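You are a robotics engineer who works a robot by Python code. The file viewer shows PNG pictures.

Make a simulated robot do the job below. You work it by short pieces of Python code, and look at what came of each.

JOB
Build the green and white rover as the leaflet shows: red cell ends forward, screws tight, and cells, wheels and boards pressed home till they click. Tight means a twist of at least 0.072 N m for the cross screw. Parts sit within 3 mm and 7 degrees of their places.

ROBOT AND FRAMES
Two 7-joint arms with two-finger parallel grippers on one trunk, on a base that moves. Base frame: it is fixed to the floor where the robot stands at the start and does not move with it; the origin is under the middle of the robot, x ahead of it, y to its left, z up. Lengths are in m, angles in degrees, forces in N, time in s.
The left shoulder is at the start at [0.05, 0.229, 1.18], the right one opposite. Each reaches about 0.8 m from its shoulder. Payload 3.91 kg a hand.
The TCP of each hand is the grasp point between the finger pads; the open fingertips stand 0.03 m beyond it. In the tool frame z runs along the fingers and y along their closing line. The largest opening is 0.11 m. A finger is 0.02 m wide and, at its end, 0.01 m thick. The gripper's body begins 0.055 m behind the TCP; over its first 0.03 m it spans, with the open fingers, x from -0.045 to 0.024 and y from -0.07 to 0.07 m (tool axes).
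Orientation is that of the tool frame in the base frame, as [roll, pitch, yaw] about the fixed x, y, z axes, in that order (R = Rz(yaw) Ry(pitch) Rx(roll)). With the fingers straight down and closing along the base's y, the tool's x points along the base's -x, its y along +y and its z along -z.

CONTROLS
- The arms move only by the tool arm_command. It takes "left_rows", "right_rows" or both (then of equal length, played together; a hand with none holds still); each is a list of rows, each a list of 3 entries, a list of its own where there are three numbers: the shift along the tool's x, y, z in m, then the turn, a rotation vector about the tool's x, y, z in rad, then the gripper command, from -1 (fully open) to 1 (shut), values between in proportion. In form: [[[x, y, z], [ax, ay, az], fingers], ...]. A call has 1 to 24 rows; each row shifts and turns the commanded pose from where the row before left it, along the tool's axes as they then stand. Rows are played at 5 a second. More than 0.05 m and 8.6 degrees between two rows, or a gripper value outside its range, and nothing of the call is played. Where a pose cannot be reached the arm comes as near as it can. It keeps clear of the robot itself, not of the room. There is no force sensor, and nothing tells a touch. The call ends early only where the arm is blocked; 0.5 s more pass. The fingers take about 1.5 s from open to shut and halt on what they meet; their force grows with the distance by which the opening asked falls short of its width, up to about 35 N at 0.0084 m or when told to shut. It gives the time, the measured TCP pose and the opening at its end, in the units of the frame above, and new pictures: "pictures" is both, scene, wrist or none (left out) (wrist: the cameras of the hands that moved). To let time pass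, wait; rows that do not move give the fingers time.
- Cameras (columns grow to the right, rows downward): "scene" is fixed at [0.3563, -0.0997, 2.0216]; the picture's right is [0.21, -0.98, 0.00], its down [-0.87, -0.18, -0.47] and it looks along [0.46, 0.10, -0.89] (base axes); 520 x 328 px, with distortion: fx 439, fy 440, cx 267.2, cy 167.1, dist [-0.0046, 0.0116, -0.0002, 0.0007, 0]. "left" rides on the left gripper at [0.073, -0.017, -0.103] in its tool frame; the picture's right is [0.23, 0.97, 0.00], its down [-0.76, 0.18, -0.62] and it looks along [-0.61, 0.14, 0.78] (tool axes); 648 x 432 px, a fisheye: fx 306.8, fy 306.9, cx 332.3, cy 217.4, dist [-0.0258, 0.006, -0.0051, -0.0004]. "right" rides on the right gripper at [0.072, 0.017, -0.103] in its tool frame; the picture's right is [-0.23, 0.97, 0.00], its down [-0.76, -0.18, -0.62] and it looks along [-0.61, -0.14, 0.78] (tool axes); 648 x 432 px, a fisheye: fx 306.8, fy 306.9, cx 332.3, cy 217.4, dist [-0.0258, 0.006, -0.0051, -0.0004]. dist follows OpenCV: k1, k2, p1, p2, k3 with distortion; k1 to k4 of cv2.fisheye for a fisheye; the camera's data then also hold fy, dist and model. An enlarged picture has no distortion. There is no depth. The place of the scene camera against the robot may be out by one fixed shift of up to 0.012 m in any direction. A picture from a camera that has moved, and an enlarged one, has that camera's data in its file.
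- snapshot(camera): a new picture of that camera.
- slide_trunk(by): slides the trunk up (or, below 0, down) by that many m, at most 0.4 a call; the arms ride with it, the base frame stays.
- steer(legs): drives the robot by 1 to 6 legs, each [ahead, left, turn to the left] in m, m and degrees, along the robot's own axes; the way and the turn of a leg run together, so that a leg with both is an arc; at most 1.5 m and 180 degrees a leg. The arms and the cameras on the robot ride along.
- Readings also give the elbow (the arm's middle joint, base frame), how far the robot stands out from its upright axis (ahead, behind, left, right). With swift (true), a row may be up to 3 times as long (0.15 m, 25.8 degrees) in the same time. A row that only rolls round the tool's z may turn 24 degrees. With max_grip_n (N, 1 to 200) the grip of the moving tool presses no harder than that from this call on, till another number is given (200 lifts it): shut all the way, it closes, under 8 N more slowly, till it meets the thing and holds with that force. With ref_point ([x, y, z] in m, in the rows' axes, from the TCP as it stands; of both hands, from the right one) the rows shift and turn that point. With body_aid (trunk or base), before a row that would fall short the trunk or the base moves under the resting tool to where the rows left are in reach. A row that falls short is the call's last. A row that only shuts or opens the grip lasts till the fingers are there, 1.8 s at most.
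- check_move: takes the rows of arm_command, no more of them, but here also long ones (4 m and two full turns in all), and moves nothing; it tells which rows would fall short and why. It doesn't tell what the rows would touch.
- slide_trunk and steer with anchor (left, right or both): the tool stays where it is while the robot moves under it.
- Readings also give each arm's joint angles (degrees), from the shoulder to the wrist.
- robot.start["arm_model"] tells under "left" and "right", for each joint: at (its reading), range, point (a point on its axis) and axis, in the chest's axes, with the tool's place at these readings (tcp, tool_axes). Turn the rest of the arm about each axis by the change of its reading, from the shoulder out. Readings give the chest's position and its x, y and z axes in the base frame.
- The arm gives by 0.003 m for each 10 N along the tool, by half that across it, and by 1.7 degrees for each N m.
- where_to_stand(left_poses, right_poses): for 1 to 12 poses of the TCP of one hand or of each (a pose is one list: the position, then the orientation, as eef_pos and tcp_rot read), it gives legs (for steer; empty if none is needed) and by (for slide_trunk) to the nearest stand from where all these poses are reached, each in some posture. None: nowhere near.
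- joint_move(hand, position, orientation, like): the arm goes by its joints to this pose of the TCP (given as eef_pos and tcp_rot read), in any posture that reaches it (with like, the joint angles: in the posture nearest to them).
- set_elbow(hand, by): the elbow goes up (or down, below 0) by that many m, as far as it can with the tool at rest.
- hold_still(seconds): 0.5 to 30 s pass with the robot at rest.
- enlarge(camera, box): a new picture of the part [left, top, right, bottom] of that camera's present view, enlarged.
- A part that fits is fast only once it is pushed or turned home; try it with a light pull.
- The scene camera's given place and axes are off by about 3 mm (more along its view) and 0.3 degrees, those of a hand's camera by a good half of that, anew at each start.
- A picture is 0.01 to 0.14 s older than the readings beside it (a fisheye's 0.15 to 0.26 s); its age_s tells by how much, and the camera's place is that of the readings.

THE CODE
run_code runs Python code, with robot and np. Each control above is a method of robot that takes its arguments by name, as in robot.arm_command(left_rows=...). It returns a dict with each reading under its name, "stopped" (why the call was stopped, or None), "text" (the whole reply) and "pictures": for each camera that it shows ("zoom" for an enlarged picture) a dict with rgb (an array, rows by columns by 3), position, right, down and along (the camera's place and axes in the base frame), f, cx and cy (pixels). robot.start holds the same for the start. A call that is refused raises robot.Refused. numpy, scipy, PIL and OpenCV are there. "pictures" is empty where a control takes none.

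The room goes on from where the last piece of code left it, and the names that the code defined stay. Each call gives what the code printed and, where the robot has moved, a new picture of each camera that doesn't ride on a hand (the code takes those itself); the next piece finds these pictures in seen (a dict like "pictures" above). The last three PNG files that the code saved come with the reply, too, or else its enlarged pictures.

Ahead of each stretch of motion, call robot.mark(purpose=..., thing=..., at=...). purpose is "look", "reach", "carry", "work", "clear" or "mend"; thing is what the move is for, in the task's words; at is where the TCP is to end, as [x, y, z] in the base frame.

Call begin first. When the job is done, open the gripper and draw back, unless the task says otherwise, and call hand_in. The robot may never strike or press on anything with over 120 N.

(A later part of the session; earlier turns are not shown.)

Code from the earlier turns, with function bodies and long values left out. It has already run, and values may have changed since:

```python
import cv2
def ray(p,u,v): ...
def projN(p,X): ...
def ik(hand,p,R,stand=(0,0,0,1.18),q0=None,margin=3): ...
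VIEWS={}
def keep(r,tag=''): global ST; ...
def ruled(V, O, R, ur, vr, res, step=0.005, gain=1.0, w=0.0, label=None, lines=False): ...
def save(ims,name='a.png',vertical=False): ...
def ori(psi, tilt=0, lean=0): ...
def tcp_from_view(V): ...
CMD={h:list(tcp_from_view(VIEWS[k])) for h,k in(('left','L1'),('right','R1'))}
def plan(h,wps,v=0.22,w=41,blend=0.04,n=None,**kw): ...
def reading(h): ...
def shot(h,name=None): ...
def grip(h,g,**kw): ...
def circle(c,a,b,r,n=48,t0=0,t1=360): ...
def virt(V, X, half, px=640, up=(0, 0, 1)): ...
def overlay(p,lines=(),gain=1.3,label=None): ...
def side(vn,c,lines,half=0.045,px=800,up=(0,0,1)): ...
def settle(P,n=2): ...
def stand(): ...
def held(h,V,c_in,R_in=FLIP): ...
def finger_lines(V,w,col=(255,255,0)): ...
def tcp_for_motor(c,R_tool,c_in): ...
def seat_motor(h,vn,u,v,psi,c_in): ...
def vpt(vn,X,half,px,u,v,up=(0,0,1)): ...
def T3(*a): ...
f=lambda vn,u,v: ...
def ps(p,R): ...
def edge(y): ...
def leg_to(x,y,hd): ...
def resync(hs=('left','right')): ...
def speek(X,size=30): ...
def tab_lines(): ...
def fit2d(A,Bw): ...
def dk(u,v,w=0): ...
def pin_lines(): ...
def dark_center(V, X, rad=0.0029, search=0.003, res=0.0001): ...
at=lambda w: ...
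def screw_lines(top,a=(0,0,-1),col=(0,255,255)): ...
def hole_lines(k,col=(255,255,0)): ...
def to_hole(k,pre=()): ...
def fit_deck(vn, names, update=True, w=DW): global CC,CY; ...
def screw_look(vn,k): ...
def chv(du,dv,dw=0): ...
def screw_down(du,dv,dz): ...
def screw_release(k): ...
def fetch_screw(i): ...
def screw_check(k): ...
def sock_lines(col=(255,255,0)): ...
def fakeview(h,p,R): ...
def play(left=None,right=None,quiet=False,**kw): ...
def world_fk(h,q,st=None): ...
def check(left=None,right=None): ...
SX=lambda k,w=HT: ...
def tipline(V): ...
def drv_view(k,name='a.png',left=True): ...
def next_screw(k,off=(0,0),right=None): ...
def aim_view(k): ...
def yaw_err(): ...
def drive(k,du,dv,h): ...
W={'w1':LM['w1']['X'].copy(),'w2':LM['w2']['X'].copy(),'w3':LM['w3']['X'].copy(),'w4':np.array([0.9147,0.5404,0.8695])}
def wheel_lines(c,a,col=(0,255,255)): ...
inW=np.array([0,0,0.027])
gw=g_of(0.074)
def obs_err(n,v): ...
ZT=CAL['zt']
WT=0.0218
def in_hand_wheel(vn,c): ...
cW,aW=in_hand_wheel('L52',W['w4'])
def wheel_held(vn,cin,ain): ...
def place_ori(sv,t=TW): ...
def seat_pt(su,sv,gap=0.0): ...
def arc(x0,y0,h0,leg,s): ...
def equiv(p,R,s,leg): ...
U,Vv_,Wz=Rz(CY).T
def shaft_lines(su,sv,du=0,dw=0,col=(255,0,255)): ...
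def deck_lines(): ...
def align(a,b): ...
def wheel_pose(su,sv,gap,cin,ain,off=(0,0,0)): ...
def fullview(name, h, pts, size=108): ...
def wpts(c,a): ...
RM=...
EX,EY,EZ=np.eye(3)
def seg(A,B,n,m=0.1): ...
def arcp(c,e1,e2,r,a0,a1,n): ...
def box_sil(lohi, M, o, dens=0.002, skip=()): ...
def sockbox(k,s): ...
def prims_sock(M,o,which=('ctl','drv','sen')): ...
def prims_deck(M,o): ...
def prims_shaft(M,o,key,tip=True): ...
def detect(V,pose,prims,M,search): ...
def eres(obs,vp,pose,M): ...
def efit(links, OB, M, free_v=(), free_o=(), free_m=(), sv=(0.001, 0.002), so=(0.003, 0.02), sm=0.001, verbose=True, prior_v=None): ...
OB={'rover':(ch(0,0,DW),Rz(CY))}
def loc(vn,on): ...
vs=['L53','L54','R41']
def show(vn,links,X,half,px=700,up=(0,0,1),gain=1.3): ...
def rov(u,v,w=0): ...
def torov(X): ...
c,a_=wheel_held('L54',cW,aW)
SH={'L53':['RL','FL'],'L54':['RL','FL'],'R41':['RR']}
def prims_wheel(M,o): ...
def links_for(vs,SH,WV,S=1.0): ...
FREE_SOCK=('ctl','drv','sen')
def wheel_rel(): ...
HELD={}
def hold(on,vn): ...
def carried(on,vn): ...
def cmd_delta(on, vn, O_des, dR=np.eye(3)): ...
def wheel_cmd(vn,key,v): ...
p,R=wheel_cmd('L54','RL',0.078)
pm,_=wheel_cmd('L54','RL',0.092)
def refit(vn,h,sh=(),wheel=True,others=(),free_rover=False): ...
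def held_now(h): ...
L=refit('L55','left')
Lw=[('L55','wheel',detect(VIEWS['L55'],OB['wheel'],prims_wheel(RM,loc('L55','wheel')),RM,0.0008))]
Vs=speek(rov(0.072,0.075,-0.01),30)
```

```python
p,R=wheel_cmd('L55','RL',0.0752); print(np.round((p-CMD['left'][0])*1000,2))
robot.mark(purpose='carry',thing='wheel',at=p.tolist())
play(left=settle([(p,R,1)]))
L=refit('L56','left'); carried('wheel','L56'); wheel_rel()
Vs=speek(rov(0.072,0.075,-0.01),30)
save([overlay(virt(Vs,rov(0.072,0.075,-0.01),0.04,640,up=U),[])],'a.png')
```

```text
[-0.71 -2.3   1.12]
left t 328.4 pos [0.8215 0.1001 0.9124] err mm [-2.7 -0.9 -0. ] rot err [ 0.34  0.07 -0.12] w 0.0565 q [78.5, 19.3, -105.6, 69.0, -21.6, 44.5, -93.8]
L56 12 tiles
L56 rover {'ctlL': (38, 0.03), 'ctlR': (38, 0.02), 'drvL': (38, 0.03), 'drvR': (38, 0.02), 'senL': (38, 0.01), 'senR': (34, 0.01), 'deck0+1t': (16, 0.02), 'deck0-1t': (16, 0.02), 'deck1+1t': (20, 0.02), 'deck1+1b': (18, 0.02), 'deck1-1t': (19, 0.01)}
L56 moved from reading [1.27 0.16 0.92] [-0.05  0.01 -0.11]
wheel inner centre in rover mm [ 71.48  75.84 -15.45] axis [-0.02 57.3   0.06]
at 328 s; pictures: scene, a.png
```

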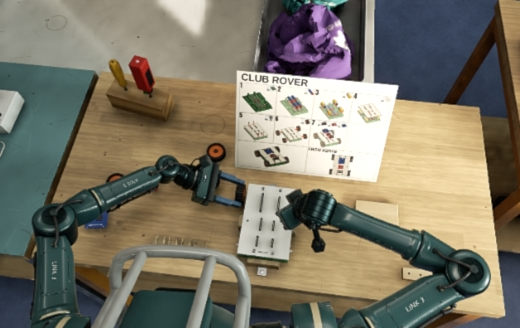

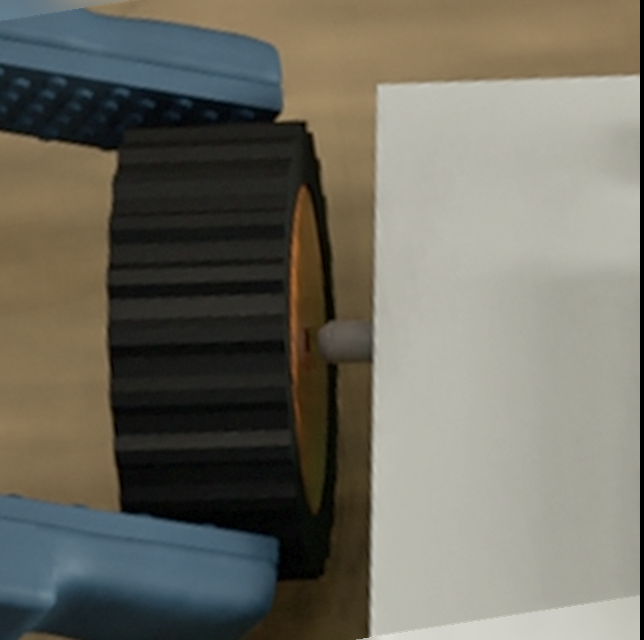

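```python
p,R=wheel_cmd('L56','RL',0.0705); p=p+[0,0,0.0002]; print(np.round((p-CMD['left'][0])*1000,2))
robot.mark(purpose='work',thing='wheel',at=p.tolist())
play(left=settle(plan('left',[(p,R,1)],v=0.015,n=2)))
L=refit('L57','left'); carried('wheel','L57'); wheel_rel()
def wcheck(vn):
    Lw=[(vn,'wheel',detect(VIEWS[vn],OB['wheel'],prims_wheel(RM,loc(vn,'wheel')),RM,0.0012))]
    print('wheel vs in-hand model',[(P['tag'],float(np.round(np.median(r)*1000,2))) for (P,_,_),r in zip(Lw[0][2],eres(Lw[0][2],(VIEWS[vn]['pos'],VIEWS[vn]['R']),OB['wheel'],RM))]); return Lw
wcheck('L57')
Vs=speek(rov(0.072,0.075,-0.01),30)
save([overlay(virt(Vs,rov(0.072,0.075,-0.01),0.04,640,up=U),[])],'a.png')
```

```text
[ 0.56 -5.3  -0.45]
left t 329.3 pos [0.8234 0.0972 0.9127] err mm [-1.3  1.5  0.7] rot err [ 0.31  0.02 -0.11] w 0.0565 q [78.3, 18.7, -105.5, 68.7, -21.6, 44.3, -93.7]
L57 12 tiles
L57 rover {'ctlL': (38, 0.04), 'ctlR': (38, 0.01), 'drvL': (38, 0.02), 'drvR': (38, 0.02), 'senL': (38, 0.02), 'senR': (34, 0.02), 'deck0+1t': (16, 0.02), 'deck0-1t': (16, 0.02), 'deck1+1t': (18, 0.02), 'deck1+1b': (17, 0.02), 'deck1-1t': (21, 0.02)}
L57 moved from reading [0.2  0.74 1.39] [ 0.01 -0.01  0.07]
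wheel inner centre in rover mm [ 71.68  72.83 -15.36] axis [-0.15 57.3   0.02]
wheel vs in-hand model [('w_lip', -0.01), ('w_rec', 0.02), ('w_cap1', -0.02)]
at 329 s; pictures: scene, a.png
```

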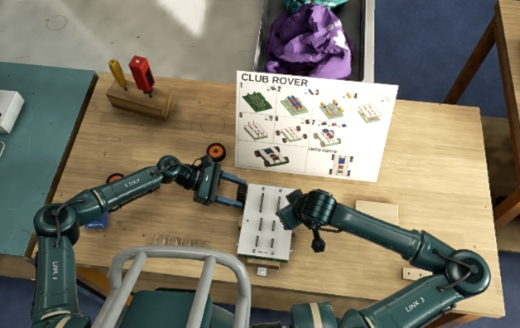

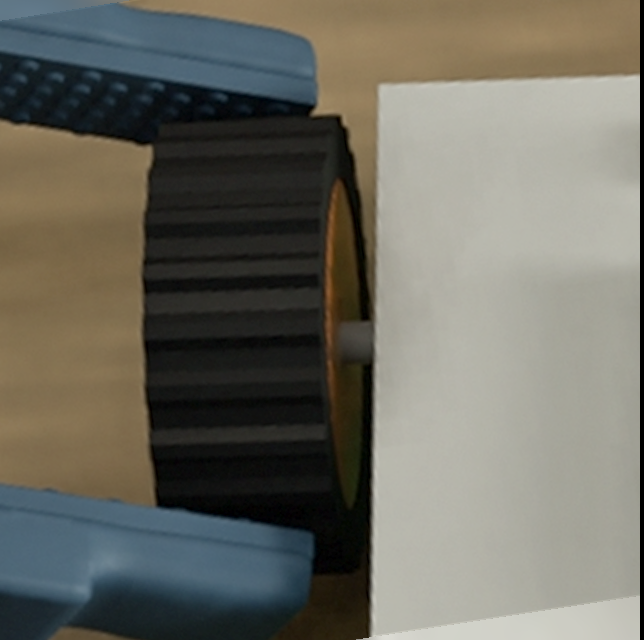

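```python
p=CMD['left'][0]-OB['rover'][1][:,1]*0.005+[0,0,0.0003]; R=CMD['left'][1]
robot.mark(purpose='work',thing='wheel',at=p.tolist())
play(left=settle(plan('left',[(p,R,1)],v=0.015,n=2),3))
L=refit('L58','left'); carried('wheel','L58'); wheel_rel(); wcheck('L58')
Vs=speek(rov(0.072,0.075,-0.01),30)
save([overlay(virt(Vs,rov(0.072,0.075,-0.01),0.04,640,up=U),[]),side('L58',rov(0.06,0.07,0),[],0.05,800)],'a.png')
```

```text
left t 330.4 pos [0.8241 0.0928 0.9121] err mm [-1.   2.1 -0.2] rot err [ 0.01 -0.01 -0.01] w 0.0565 q [78.1, 18.1, -105.2, 68.2, -21.6, 44.3, -93.6]
L58 12 tiles
L58 rover {'ctlL': (38, 0.03), 'ctlR': (38, 0.02), 'drvL': (38, 0.01), 'drvR': (38, 0.02), 'senL': (38, 0.02), 'senR': (34, 0.02), 'deck0+1t': (16, 0.02), 'deck0-1t': (16, 0.02), 'deck1+1t': (17, 0.02), 'deck1+1b': (16, 0.02), 'deck1-1t': (22, 0.03)}
L58 moved from reading [-0.39 -0.28  0.83] [-0.04  0.   -0.02]
wheel inner centre in rover mm [ 71.8   67.8  -15.19] axis [-0.13 57.29 -0.34]
wheel vs in-hand model [('w_lip', -0.01), ('w_rec', 0.02), ('w_cap1', -0.02)]
at 330 s; pictures: scene, a.png
```

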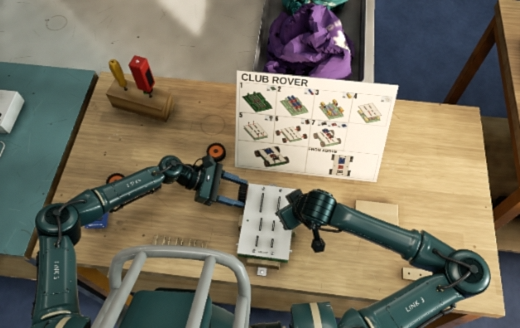

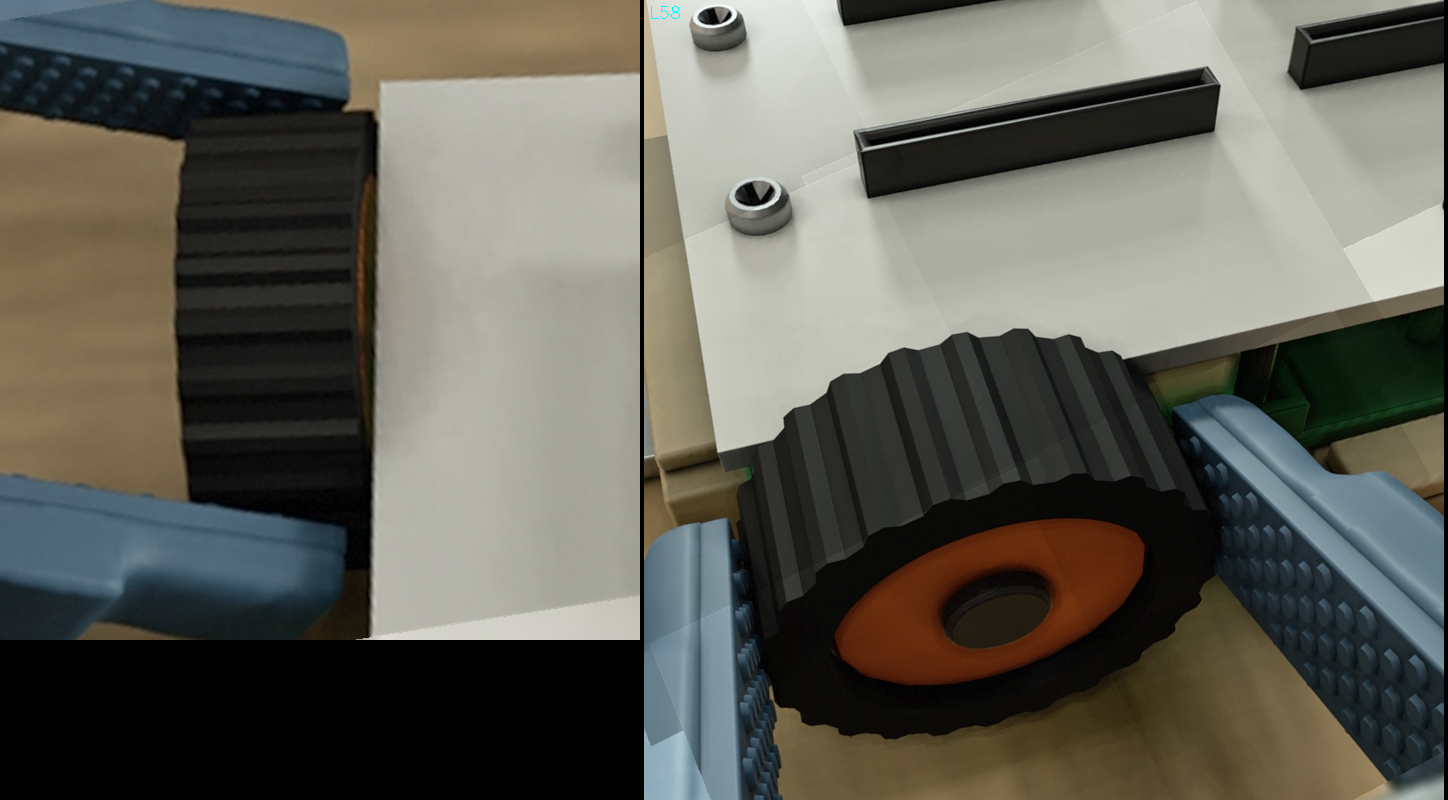

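```python
p=CMD['left'][0]-OB['rover'][1][:,1]*0.004; R=CMD['left'][1]
robot.mark(purpose='work',thing='wheel',at=p.tolist())
play(left=settle(plan('left',[(p,R,1)],v=0.015,n=2),2))
L=refit('L59','left'); carried('wheel','L59'); wheel_rel(); wcheck('L59')
Vs=speek(rov(0.072,0.075,-0.01),30)
save([overlay(virt(Vs,rov(0.072,0.075,-0.01),0.04,640,up=U),[]),side('L59',rov(0.06,0.07,0),[],0.05,800)],'a.png')
```

```text
left t 331.3 pos [0.8246 0.0925 0.9123] err mm [-0.8  5.8  0. ] rot err [ 0.41  0.07 -0.1 ] w 0.0565 q [78.2, 17.9, -105.3, 68.1, -21.8, 44.3, -93.3]
L59 12 tiles
L59 rover {'ctlL': (38, 0.03), 'ctlR': (38, 0.01), 'drvL': (38, 0.02), 'drvR': (38, 0.02), 'senL': (38, 0.02), 'senR': (34, 0.02), 'deck0+1t': (16, 0.02), 'deck0-1t': (16, 0.02), 'deck1+1t': (17, 0.02), 'deck1+1b': (16, 0.02), 'deck1-1t': (21, 0.03)}
L59 moved from reading [-0.88  0.42  0.89] [-0.24  0.03  0.2 ]
wheel inner centre in rover mm [ 71.82  67.72 -15.19] axis [-0.3  57.29 -0.29]
wheel vs in-hand model [('w_lip', -0.01), ('w_rec', 0.02), ('w_cap1', -0.02)]
at 331 s; pictures: scene, a.png
```

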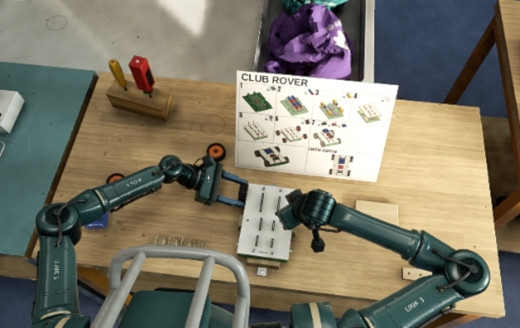

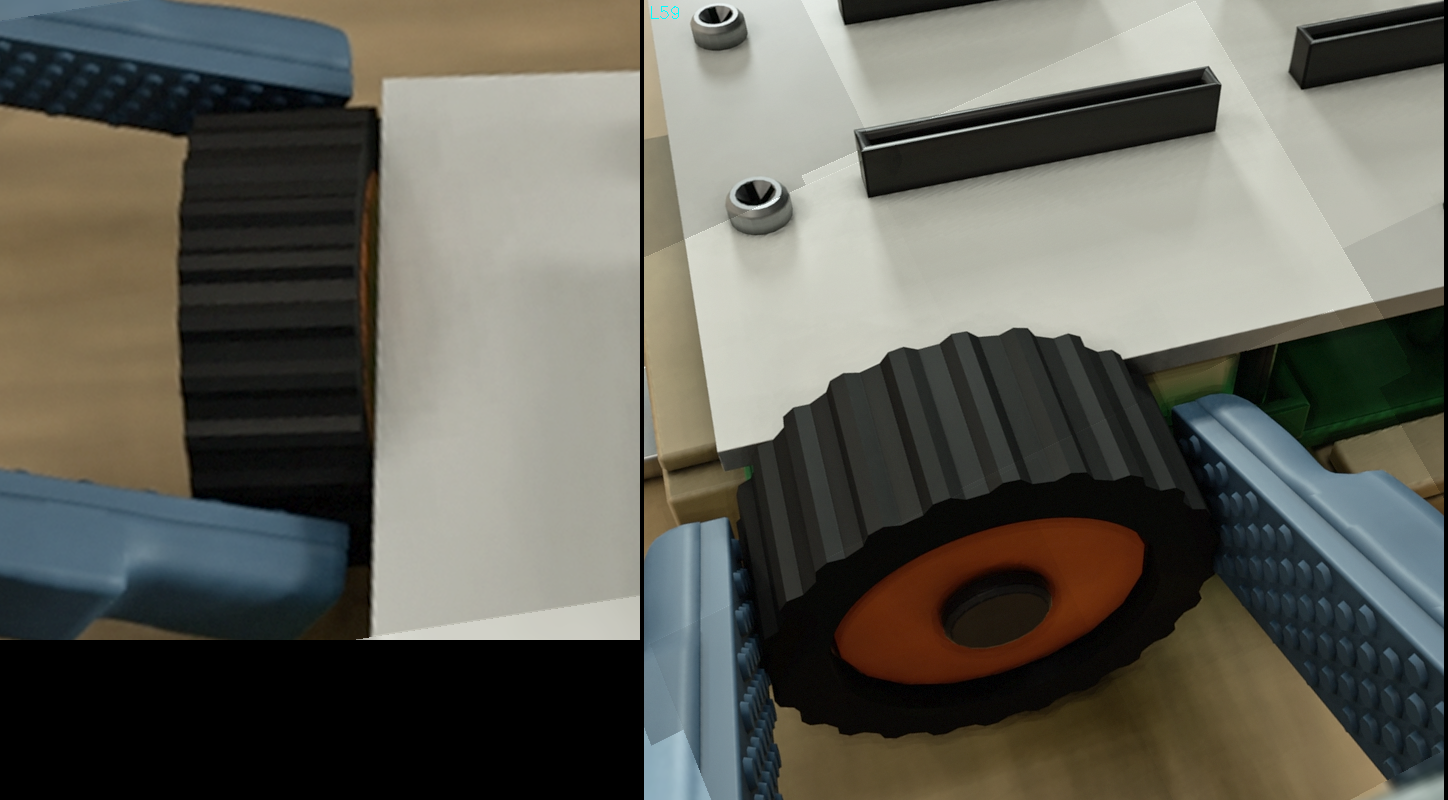

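```python
p=CMD['left'][0]+OB['rover'][1][:,1]*0.0098; R=CMD['left'][1]
robot.mark(purpose='work',thing='wheel',at=p.tolist())
play(left=settle(plan('left',[(p,R,1)],v=0.025,n=2),2))
L=refit('L60','left'); carried('wheel','L60'); wheel_rel(); wcheck('L60')
Vs=speek(rov(0.072,0.075,-0.01),30)
save([overlay(virt(Vs,rov(0.072,0.075,-0.01),0.04,640,up=U),[]),side('L60',rov(0.06,0.07,0),[],0.05,800)],'a.png')
```

```text
left t 332.2 pos [0.8236 0.0948 0.912 ] err mm [-1.1 -1.7 -0.3] rot err [-0.39 -0.04 -0.01] w 0.0565 q [77.6, 18.5, -104.7, 68.2, -21.6, 44.6, -94.0]
L60 12 tiles
L60 rover {'ctlL': (38, 0.04), 'ctlR': (38, 0.01), 'drvL': (38, 0.02), 'drvR': (38, 0.02), 'senL': (38, 0.03), 'senR': (34, 0.02), 'deck0+1t': (16, 0.02), 'deck0-1t': (16, 0.02), 'deck1+1t': (18, 0.02), 'deck1+1b': (16, 0.02), 'deck1-1t': (22, 0.02)}
L60 moved from reading [-0.57 -1.1   0.96] [0.03 0.   0.08]
wheel inner centre in rover mm [ 71.64  68.49 -15.23] axis [-0.16 57.29 -0.68]
wheel vs in-hand model [('w_lip', -0.01), ('w_rec', 0.02), ('w_cap1', -0.02)]
at 332 s; pictures: scene, a.png
```

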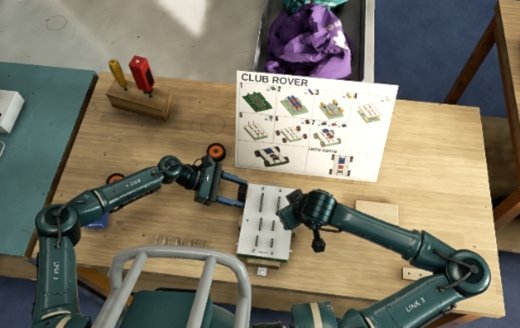

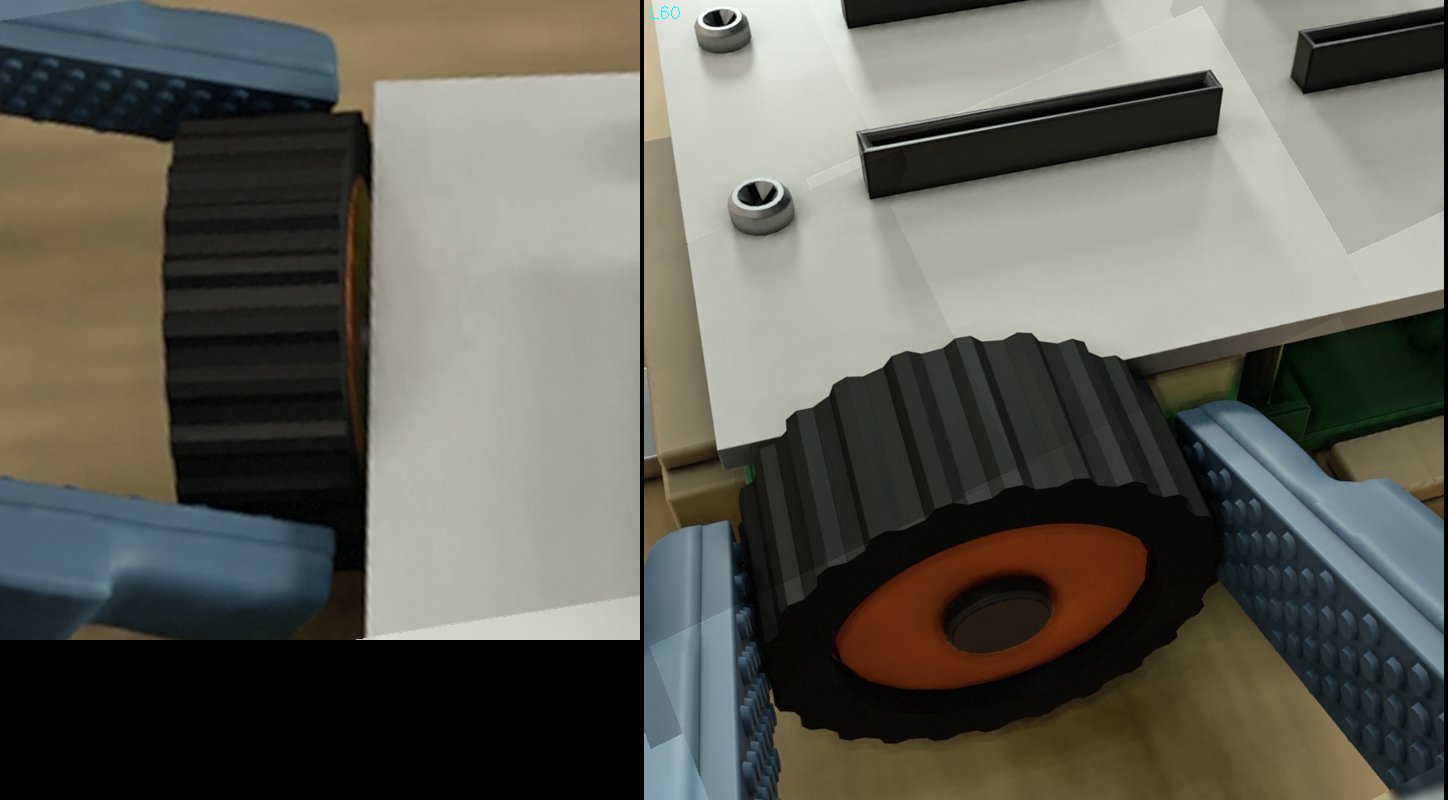

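```python
p=CMD['left'][0]+OB['rover'][1][:,1]*0.0025; R=CMD['left'][1]
robot.mark(purpose='work',thing='wheel',at=p.tolist())
play(left=settle([(p,R,1)],2))
L=refit('L61','left'); carried('wheel','L61'); wheel_rel(); wcheck('L61')
Vs=speek(rov(0.072,0.075,-0.01),30)
save([overlay(virt(Vs,rov(0.072,0.075,-0.01),0.04,640,up=U),[]),side('L61',rov(0.06,0.07,0),[],0.05,800)],'a.png')
```

```text
left t 332.9 pos [0.8224 0.096  0.9115] err mm [-2.1 -3.  -0.8] rot err [-0.49 -0.05  0.09] w 0.0565 q [77.5, 18.7, -104.6, 68.3, -21.6, 44.7, -94.1]
L61 12 tiles
L61 rover {'ctlL': (38, 0.03), 'ctlR': (38, 0.01), 'drvL': (38, 0.02), 'drvR': (38, 0.03), 'senL': (38, 0.02), 'senR': (34, 0.02), 'deck0+1t': (16, 0.01), 'deck0-1t': (16, 0.03), 'deck1+1t': (18, 0.03), 'deck1+1b': (16, 0.02), 'deck1-1t': (19, 0.02)}
L61 moved from reading [ 1.6  -2.95  0.78] [-0.    0.02 -0.48]
wheel inner centre in rover mm [ 71.75  68.51 -15.24] axis [ 0.27 57.29 -0.82]
wheel vs in-hand model [('w_lip', -0.01), ('w_rec', 0.01), ('w_cap1', -0.03)]
at 333 s; pictures: scene, a.png
```

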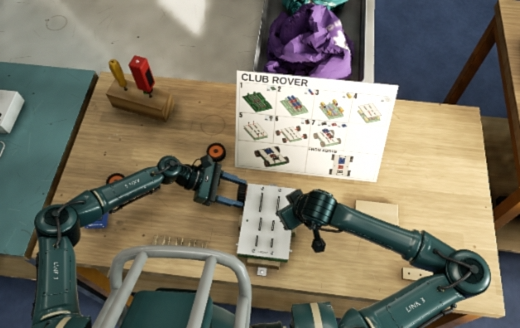

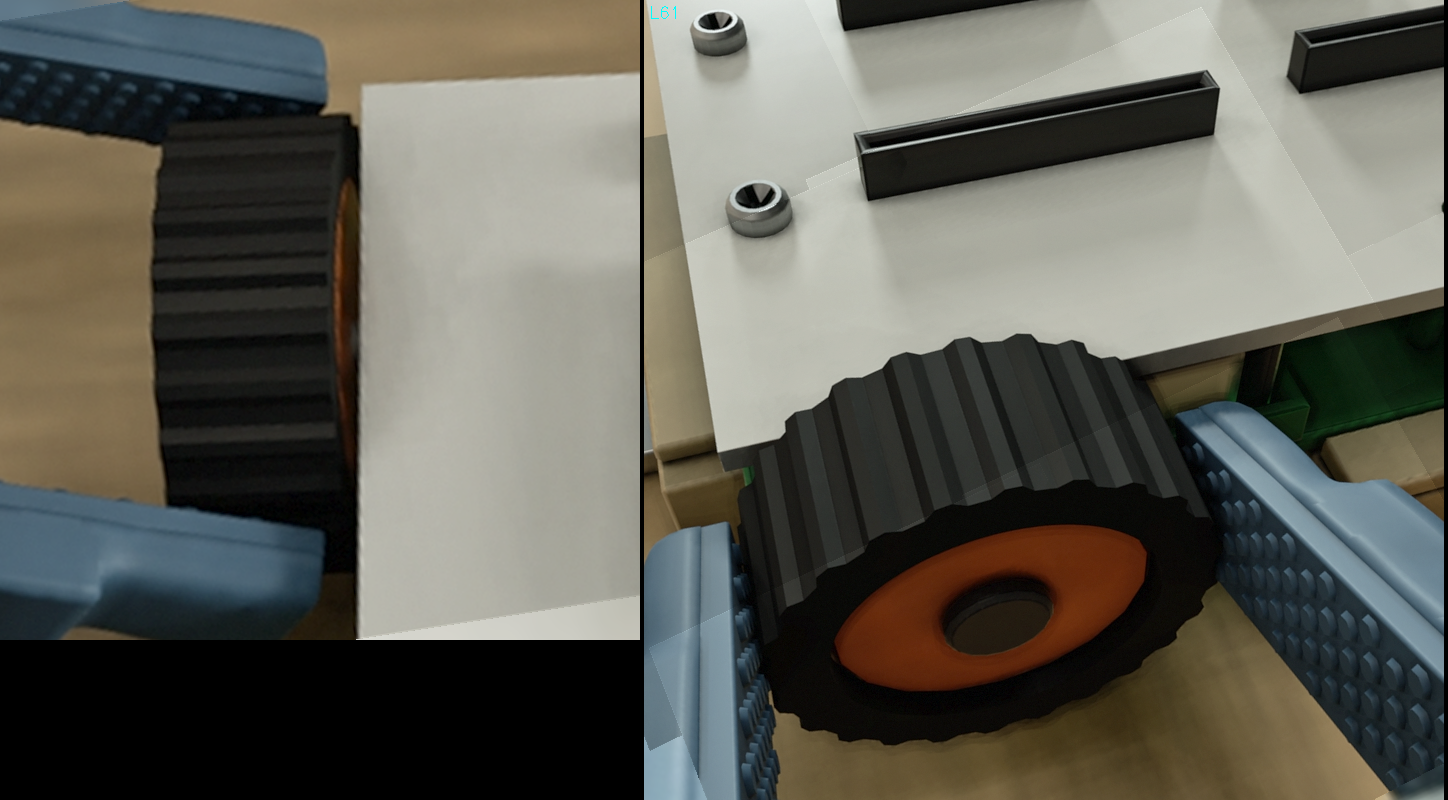

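```python
print(W, inW, gw)
save([cv2.resize(VIEWS['L53']['base']['rgb'][:260,:400],None,fx=2,fy=2,interpolation=cv2.INTER_CUBIC),cv2.resize(VIEWS['L54']['base']['rgb'][:260,:400],None,fx=2,fy=2,interpolation=cv2.INTER_CUBIC)],'a.png')
V=speek([[0.95,0.15,0.86],[1.05,0.15,1.0]],70)
save([ruled(V,np.array([0,0,ZT]),np.eye(3),(0.82,1.06),(0.04,0.30),0.0003,0.02)],'b.png')
```

```text
{'w1': array([0.8679, 0.1826, 0.8605]), 'w2': array([0.9598, 0.1892, 0.8605]), 'w3': array([0.7997, 0.4457, 0.8605]), 'w4': array([0.915 , 0.5408, 0.8605])} [0.    0.    0.027] -0.34545454545454546
at 333 s; pictures: a.png, b.png
```

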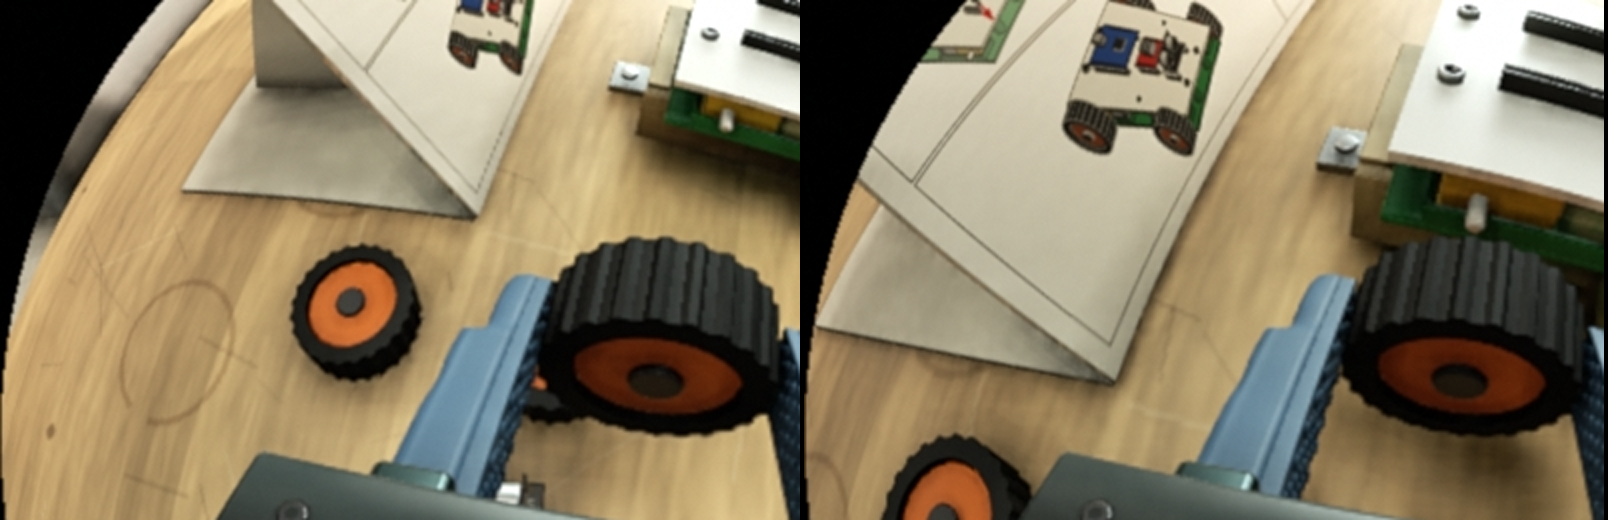

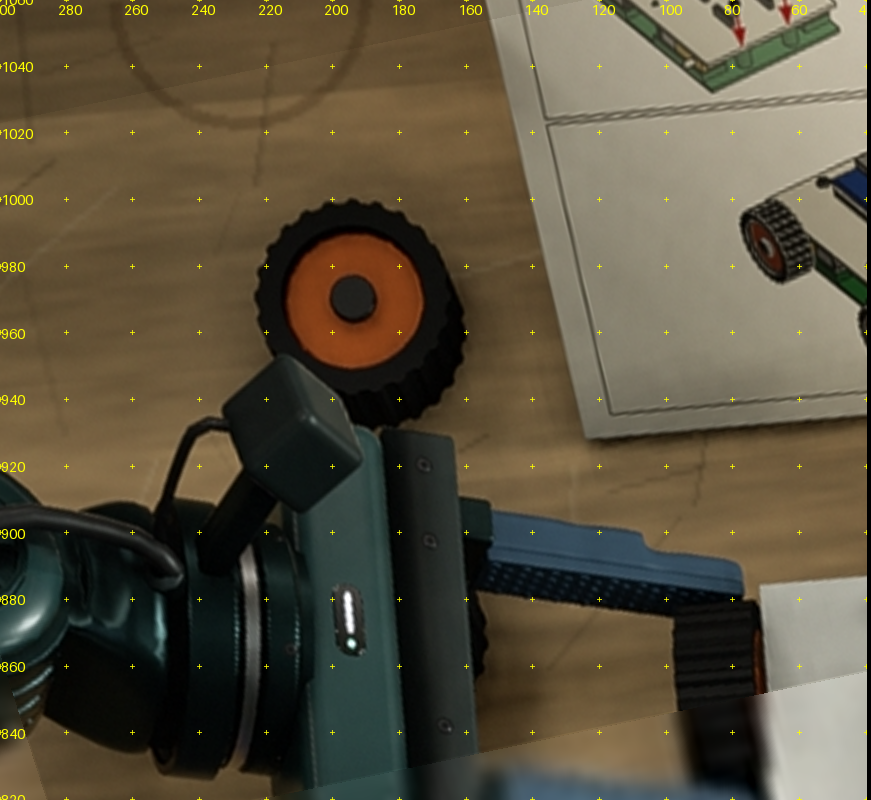

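```python
def br(vn,u,v): return ray(VIEWS[vn]['base'],u,v)
A_,e=T3(br('L53',475/2,215/2),br('L54',(1115-804)/2,380/2)); print(A_,e)
o=V['pos']; d=np.array([1.0235,0.136,ZT])-o; d/=np.linalg.norm(d)
B_,e=T3(br('L53',370/2,70/2),br('L54',(915-804)/2,185/2),(o,d)); print(B_,e)
o=V['pos']; d=np.array([0.9355,0.117,ZT])-o; d/=np.linalg.norm(d)
C_,e=T3(br('L53',475/2,193/2),br('L54',(1110-804)/2,345/2),(o,d)); print(C_,e)
eL=np.array([0.035,-0.425,0]); eL/=np.linalg.norm(eL); eU=B_-C_; eU-=eL*(eU@eL); eU/=np.linalg.norm(eU); print(eU,np.degrees(np.arcsin(eU[2])))
LEAF=np.array([[0.929,0.125,ZT]])+np.linspace(0,0.42,43)[:,None,None]*eL+np.linspace(0,0.30,61)[None,:,None]*eU; LEAF=LEAF.reshape(-1,3)
def hand_boxes(h,w):
    s=1 if h=='right' else -1
    return {'f+':((-0.011,w/2,-0.055),(0.011,w/2+0.018,0.03)),'f-':((-0.011,-w/2-0.018,-0.055),(0.011,-w/2,0.03)),'body':((-0.045,-0.07,-0.085),(0.024,0.07,-0.055)),'body2':((-0.05,-0.075,-0.16),(0.035,0.075,-0.085)),
            'cam':((0.055,s*0.017-0.02,-0.14),(0.11,s*0.017+0.02,-0.09))}
def clear(h,p,R,w,P):
    Q=(P-p)@R; out={}
    for k,(lo,hi) in hand_boxes(h,w).items(): out[k]=round(float(np.linalg.norm(np.maximum(np.maximum(np.array(lo)-Q,Q-np.array(hi)),0),axis=1).min())*1000)
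    return out
def wcloud(c,a):
    a=np.array(a,float); b=np.cross(a,[0.3,0.9,0.2]); b/=np.linalg.norm(b); d=np.cross(a,b)
    return np.vstack([circle(c+a*t,b,d,r,36) for t in (-0.011,0,0.011) for r in (0.029,0.02,0.01)])
MW={k:wcloud(rov(RM['s'+k],(1 if k[1]=='L' else -1)*0.0795,RM['sw']),Vv_) for k in ('RL','FL','RR','FR')}
SEN=np.array([[x,y,z] for x in (0.855,0.885) for y in np.linspace(0.238,0.288,6) for z in (0.85,0.865,0.885)])
for k in('w1','w2'):
    for psi in (10,20,35):
        R=ori(psi,-28); p=W[k]-R@inW
        print(k,psi,'leaf',clear('right',p,R,0.074,LEAF),'\n     RL',clear('right',p,R,0.074,MW['RL']),'\n     other',clear('right',p,R,0.074,np.vstack([SEN]+([wcloud(W['w2'],EZ)] if k=='w1' else []))), ik('right',p,R,stand(),ST['right_joint angles'])[0].round())
```

```text
[0.9287 0.1199 0.8517] [0.6 0.6]
[0.9712 0.1177 0.9383] [0.7 0.6 0.9]
[0.9295 0.1142 0.863 ] [0.9 0.6 0.7]
[0.4847 0.0399 0.8738] 60.90199108914311
w1 10 leaf {'f+': 112, 'f-': 43, 'body': 93, 'body2': 115, 'cam': 189} 
     RL {'f+': 130, 'f-': 38, 'body': 22, 'body2': 26, 'cam': 92} 
     other {'f+': 2, 'f-': 56, 'body': 59, 'body2': 89, 'cam': 115} [  73.    8.  -91.   79. -133.   78.  -99.]
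w1 20 leaf {'f+': 116, 'f-': 36, 'body': 83, 'body2': 104, 'cam': 182} 
     RL {'f+': 120, 'f-': 32, 'body': 13, 'body2': 16, 'cam': 74} 
     other {'f+': 1, 'f-': 50, 'body': 64, 'body2': 94, 'cam': 124} [  72.   11.  -89.   81. -133.   74. -109.]
w1 35 leaf {'f+': 120, 'f-': 31, 'body': 68, 'body2': 87, 'cam': 169} 
     RL {'f+': 105, 'f-': 31, 'body': 15, 'body2': 17, 'cam': 45} 
     other {'f+': 10, 'f-': 39, 'body': 70, 'body2': 100, 'cam': 136} [  72.   16.  -89.   84. -129.   67. -126.]
w2 10 leaf {'f+': 96, 'f-': 5, 'body': 13, 'body2': 35, 'cam': 113} 
     RL {'f+': 145, 'f-': 84, 'body': 65, 'body2': 53, 'cam': 79} 
     other {'f+': 36, 'f-': 104, 'body': 37, 'body2': 59, 'cam': 59} [  76.    1.  -90.   51. -126.   67. -116.]
w2 20 leaf {'f+': 92, 'f-': 1, 'body': 4, 'body2': 23, 'cam': 103} 
     RL {'f+': 135, 'f-': 92, 'body': 74, 'body2': 63, 'cam': 51} 
     other {'f+': 30, 'f-': 111, 'body': 37, 'body2': 58, 'cam': 72} [  75.    4.  -89.   55. -124.   63. -127.]
w2 35 leaf {'f+': 83, 'f-': 0, 'body': 0, 'body2': 7, 'cam': 89} 
     RL {'f+': 119, 'f-': 103, 'body': 84, 'body2': 73, 'cam': 12} 
     other {'f+': 29, 'f-': 120, 'body': 47, 'body2': 68, 'cam': 94} [  75.    8.  -88.   57. -119.   58. -145.]
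at 333 s; pictures: none, as the robot has not moved
```

```python
LEAF=(np.array([[0.9287,0.122,ZT]])+np.linspace(0,0.42,85)[:,None,None]*eL+np.linspace(0,0.30,61)[None,:,None]*eU).reshape(-1,3)
def hand_boxes(h,w):
    s=1 if h=='right' else -1
    return {'f+':((-0.011,w/2,-0.005),(0.011,w/2+0.011,0.03)),'f-':((-0.011,-w/2-0.011,-0.005),(0.011,-w/2,0.03)),'F+':((-0.011,w/2,-0.055),(0.011,w/2+0.018,0.0)),'F-':((-0.011,-w/2-0.018,-0.055),(0.011,-w/2,0.0)),'body':((-0.045,-0.07,-0.085),(0.024,0.07,-0.055)),'body2':((-0.05,-0.075,-0.16),(0.035,0.075,-0.085)),
            'cam':((0.055,s*0.017-0.02,-0.14),(0.11,s*0.017+0.02,-0.09))}
def minclear(h,p,R,w,P):
    c=clear(h,p,R,w,P); k=min(c,key=c.get); return k,c[k]
for k,ps in (('w1',(25,30,35,40,45)),('w2',(-40,-30,-20,-10,0))):
    for psi in ps:
        R=ori(psi,-28); p=W[k]-R@inW
        q,e,a=ik('right',p,R,stand(),[72,11,-89,81,-133,74,-109])
        print(k,psi,'leaf',minclear('right',p,R,0.074,LEAF),'RL',minclear('right',p,R,0.074,MW['RL']),'other',minclear('right',p,R,0.074,np.vstack([SEN]+([wcloud(W['w2'],EZ)] if k=='w1' else []))), q.round(),round(e,1))
for key in('RR','FR'):
    for gap in (0.035,0):
        p,R=wheel_pose(1 if key[0]=='R' else -1,-1,gap,cW,aW); print(key,gap,minclear('right',p,R,0.074,LEAF),ik('right',p,R,stand(),[80,50,-100,100,-30,60,-90])[0].round())
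save([ruled(VIEWS['S0'],np.array([0,0,ZT+0.01]),np.eye(3),(0.62,1.0),(0.12,0.54),0.0004,0.02)],'b.png')
```

```text
w1 25 leaf ('f-', 40) RL ('body', 11) other ('f+', 8) [  72.   13.  -89.   82. -132.   72. -114.] 0.0
w1 30 leaf ('f-', 39) RL ('body', 11) other ('f+', 9) [  73.   14.  -90.   83. -131.   69. -120.] 0.0
w1 35 leaf ('f-', 39) RL ('body', 15) other ('f+', 11) [  73.   16.  -90.   84. -129.   67. -125.] 0.0
w1 40 leaf ('f-', 39) RL ('body2', 18) other ('f+', 15) [  74.   17.  -91.   84. -126.   64. -131.] 0.0
w1 45 leaf ('f-', 38) RL ('body2', 20) other ('f+', 19) [  78.   17.  -97.   84. -120.   58. -134.] 0.0
w2 -40 leaf ('f-', 23) RL ('body', 86) other ('cam', 28) [  77.  -20.  -90.   17. -127.   78.  -82.] 15.6
w2 -30 leaf ('f-', 21) RL ('body', 78) other ('cam', 30) [  76.  -20.  -90.   17. -127.   75.  -91.] 6.3
w2 -20 leaf ('F-', 19) RL ('body', 67) other ('cam', 36) [  75.  -16.  -86.   25. -132.   75.  -98.] 0.0
w2 -10 leaf ('F-', 12) RL ('body2', 56) other ('cam', 42) [  75.   -8.  -86.   38. -132.   74. -102.] 0.0
w2 0 leaf ('F-', 10) RL ('body2', 50) other ('body', 40) [  74.   -3.  -86.   46. -131.   72. -109.] 0.0
RR 0.035 ('body', 55) [  72.   71.  -99.   86.  -22.   56. -104.]
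RR 0 ('body', 55) [  72.   68.  -99.   89.  -23.   51. -101.]
FR 0.035 ('body2', 183) [  72.   92. -109.  116.  -25.   44. -109.]
FR 0 ('body2', 184) [  71.   88. -108.  119.  -27.   37. -105.]
at 333 s; pictures: b.png
```

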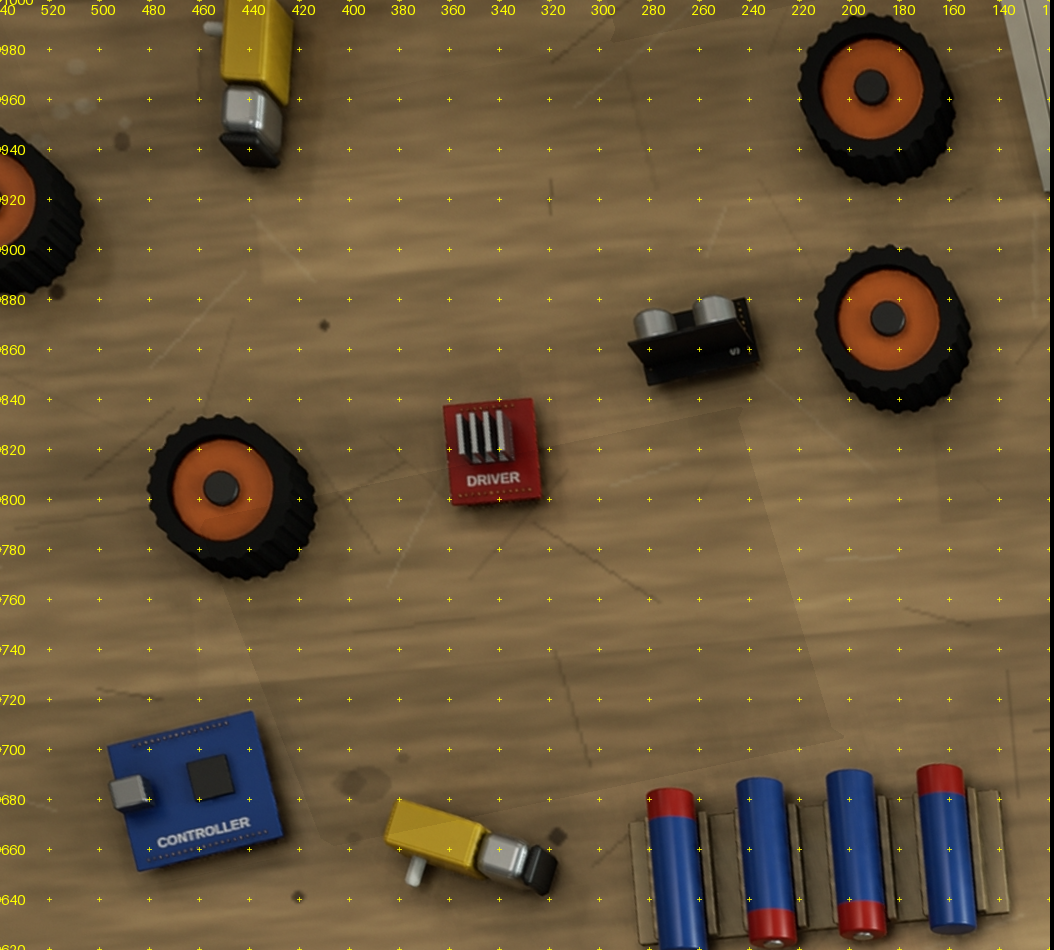

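```python
Vd=OB['rover'][1][:,1]
p0,R0c=CMD['left']; pn=p0-Vd*0.0035
RL3=ori(95,-28); pL=W['w3']-RL3@inW+[0,0,0.045]
RR1=ori(45,-28); pR=W['w1']-RR1@inW+[0,0,0.045]
robot.mark(purpose='clear',thing='wheel',at=(pn+Vd*0.04).tolist())
play(left=[(pn,R0c,1)],quiet=True); grip('left',gw,max_grip_n=200)
PL=plan('left',[(pn+Vd*0.035+[0,0,0.008],R0c,gw),(np.array([0.815,0.27,0.99]),ori(95,30),gw),(pL+[0,0,0.035],ori(95,-24),gw),(pL,RL3,gw)],v_start=0.08,start_len=0.02)
PR=plan('right',[(np.array([0.83,0.10,1.005]),ori(46,-27),gw),(pR+[0,0,0.04],RR1,gw),(pR,RR1,gw)])
PR=[(CMD['right'][0],CMD['right'][1],1.0)]*(len(PL)-len(PR))+PR
def corners(h,p,R,w):
    return np.vstack([p+np.array([[x,y,z] for x in np.linspace(lo[0],hi[0],3) for y in np.linspace(lo[1],hi[1],4) for z in np.linspace(lo[2],hi[2],3)])@R.T for lo,hi in hand_boxes(h,w).values()])
print(len(PL),[minclear('right',r[0],r[1],0.074,corners('left',l[0],l[1],0.074))[1] for l,r in zip(PL,PR)])
print([minclear('right',r[0],r[1],0.074,np.vstack([MW['RL'],LEAF]))[1] for r in PR])
print([minclear('left',l[0],l[1],0.074,np.vstack([SEN,wcloud(W['w1'],EZ),wcloud(W['w3'],EZ)]))[1] for l in PL])
print(check(left=PL,right=PR)['text'])
```

```text
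left t 334.2 pos [0.8243 0.0964 0.9097] err mm [-0.4  0.9 -2.6] rot err [ 0.1   0.14 -0.08] w 0.0733 q [77.8, 18.5, -105.0, 68.3, -22.0, 44.5, -93.6]
15 [131, 140, 153, 177, 206, 239, 236, 203, 171, 141, 113, 84, 55, 43, 38]
[129, 129, 129, 129, 129, 129, 114, 87, 69, 58, 50, 50, 64, 63, 53]
[28, 32, 35, 42, 57, 59, 68, 69, 73, 80, 87, 75, 66, 48, 28]
every row is in reach
at 334 s; pictures: scene
```

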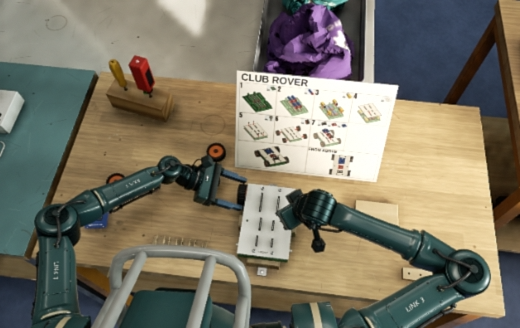

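```python
robot.mark(purpose='reach',thing='wheel',at=(pL-[0,0,0.045]).tolist())
play(left=settle(PL),right=settle(PR))
def wheel_on_table(vn,h,k):
    c=W[k]; fullview(vn,h,wpts(c,EZ)); OB[k]=(np.array([c[0],c[1],ZT]),align(EY,EZ))
    for S in (0.003,0.001):
        L=[(vn,k,detect(VIEWS[vn],OB[k],prims_wheel(RM,loc(vn,k)),RM,S))]; efit(L,OB,RM,free_o=[k],so=(0.003,0.003),verbose=S<0.002)
    print(k,OB[k][0],'axis',np.round(np.degrees(OB[k][1][:,1]),2)); return L
L1_=wheel_on_table('L62','left','w3'); L2_=wheel_on_table('R42','right','w1')
save([show('L62',L1_,W['w3'],0.06,700),show('R42',L2_,W['w1'],0.06,700)],'a.png')
Vs=speek(rov(0.072,0.075,-0.01),30)
save([overlay(virt(Vs,rov(0.072,0.075,-0.01),0.04,640,up=U),[]),shot('right')['rgb']],'b.png')
```

```text
left t 337.8 pos [0.7993 0.433  0.9283] err mm [-1.5 -0.1 -1. ] rot err [ 0.17  0.37 -0.01] w 0.0733 q [100.4, 26.0, -124.0, 75.4, -95.8, 81.4, -51.1]
right t 337.8 pos [0.8592 0.1757 0.9262] err mm [ 0.3  2.  -3.1] rot err [-0.07  0.07  0.2 ] w 0.0743 q [76.4, 18.6, -86.8, 86.2, -120.9, 66.3, -138.3]
L62 4 tiles
L62 w3 {'w_lip': (23, 0.02), 'w_rec': (24, 0.17), 'w_cap1': (12, 0.21)}
w3 [0.7984 0.4463 0.8476] axis [-0.   -0.24 57.3 ]
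R42 4 tiles
R42 w1 {'w_lip': (24, 0.03), 'w_rec': (24, 0.13), 'w_cap1': (12, 0.19)}
w1 [0.8676 0.1816 0.8475] axis [-0.19 -0.21 57.3 ]
at 338 s; pictures: scene, a.png, b.png
```

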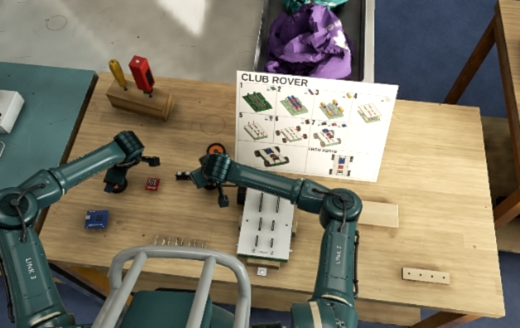

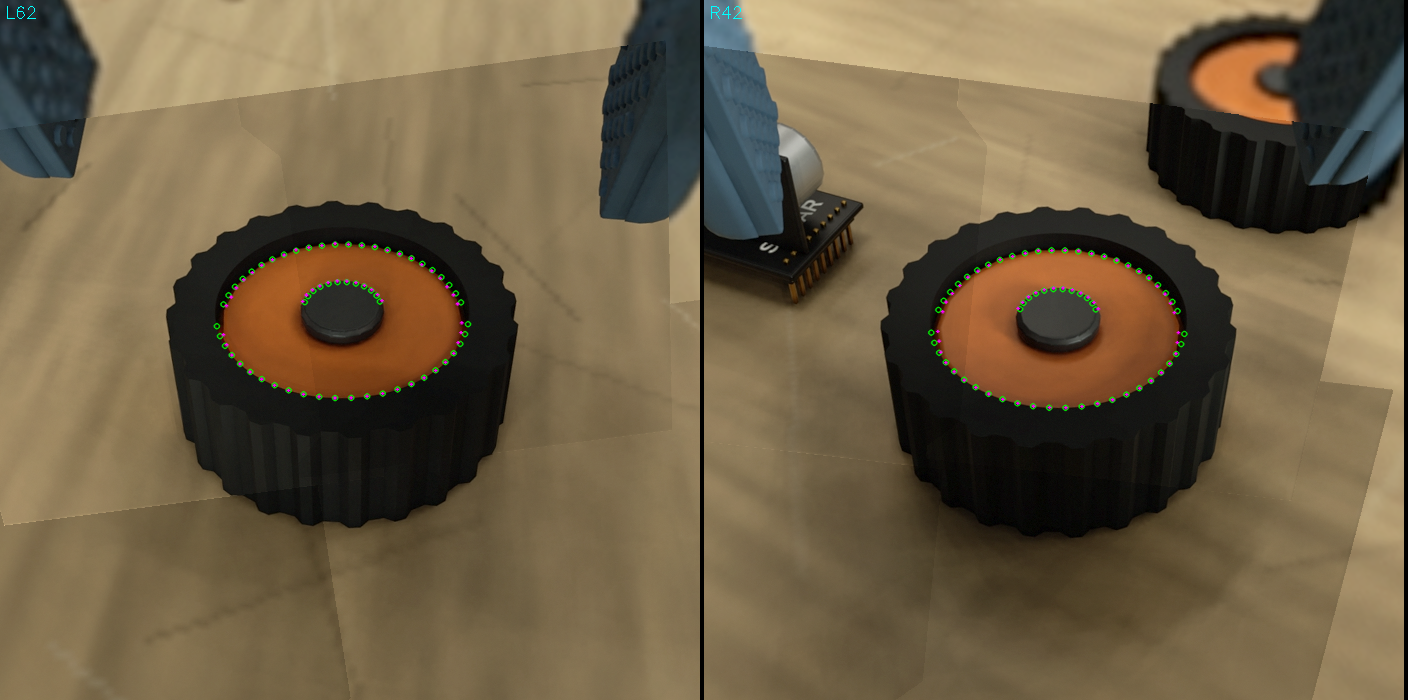

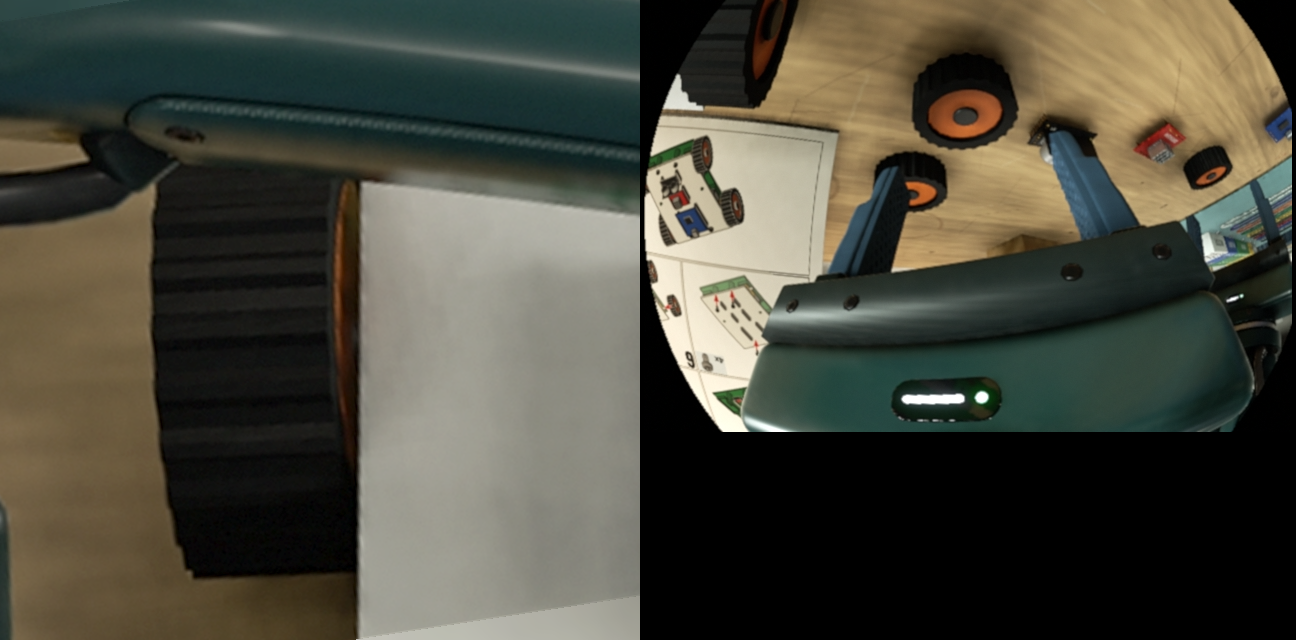

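```python
def wheel_pick_cmd(vn,k,Rdes):
    V=VIEWS[vn]; h=V['cam']; top=OB[k][0]+[0,0,RM['wt']]; d=top-V['pos']; top=V['pos']+d*((ZT+0.0215-V['pos'][2])/d[2]); c=np.array([top[0],top[1],ZT+WT/2]); W[k]=c
    p,R=tcp_from_view(V); cp,cR=V['state']['cmd'][h]; print(k,c,'bias',np.round((p-cp)*1000,1))
    return c-Rdes@inW-(p-cp)+[0,0,0.0005], Rdes@R.T@cR
pl,Rl=wheel_pick_cmd('L62','w3',RL3); pr,Rr=wheel_pick_cmd('R42','w1',RR1)
robot.mark(purpose='reach',thing='wheel',at=pl.tolist())
play(left=settle(plan('left',[(pl,Rl,gw)],v=0.08,n=4),1),right=settle(plan('right',[(pr,Rr,gw)],v=0.08,n=4),1))
save([shot('left')['rgb'],shot('right')['rgb']],'a.png')
for h,k in(('left','w3'),('right','w1')):
    p,R=reading(h); print(k,np.round(R.T@(W[k]-p)*1000,1))
```

```text
w3 [0.7986 0.4452 0.8605] bias [-1.6 -0.2 -0.8]
w1 [0.8666 0.1809 0.8605] bias [ 0.6  2.1 -3.8]
left t 339.2 pos [0.8004 0.432  0.8842] err mm [-0.9 -0.8 -1.5] rot err [ 0.22  0.03 -0.27] w 0.0733 q [95.3, 24.5, -125.0, 72.5, -98.3, 77.3, -49.4]
right t 339.2 pos [0.8588 0.1719 0.8872] err mm [ 1.7  2.1 -1.4] rot err [-0.33 -0.37 -0.17] w 0.0743 q [72.9, 18.9, -89.2, 85.1, -125.1, 62.4, -136.8]
w3 [-0.6  0.8 27.2]
w1 [ 2.1  1.1 29.1]
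at 339 s; pictures: scene, a.png
```

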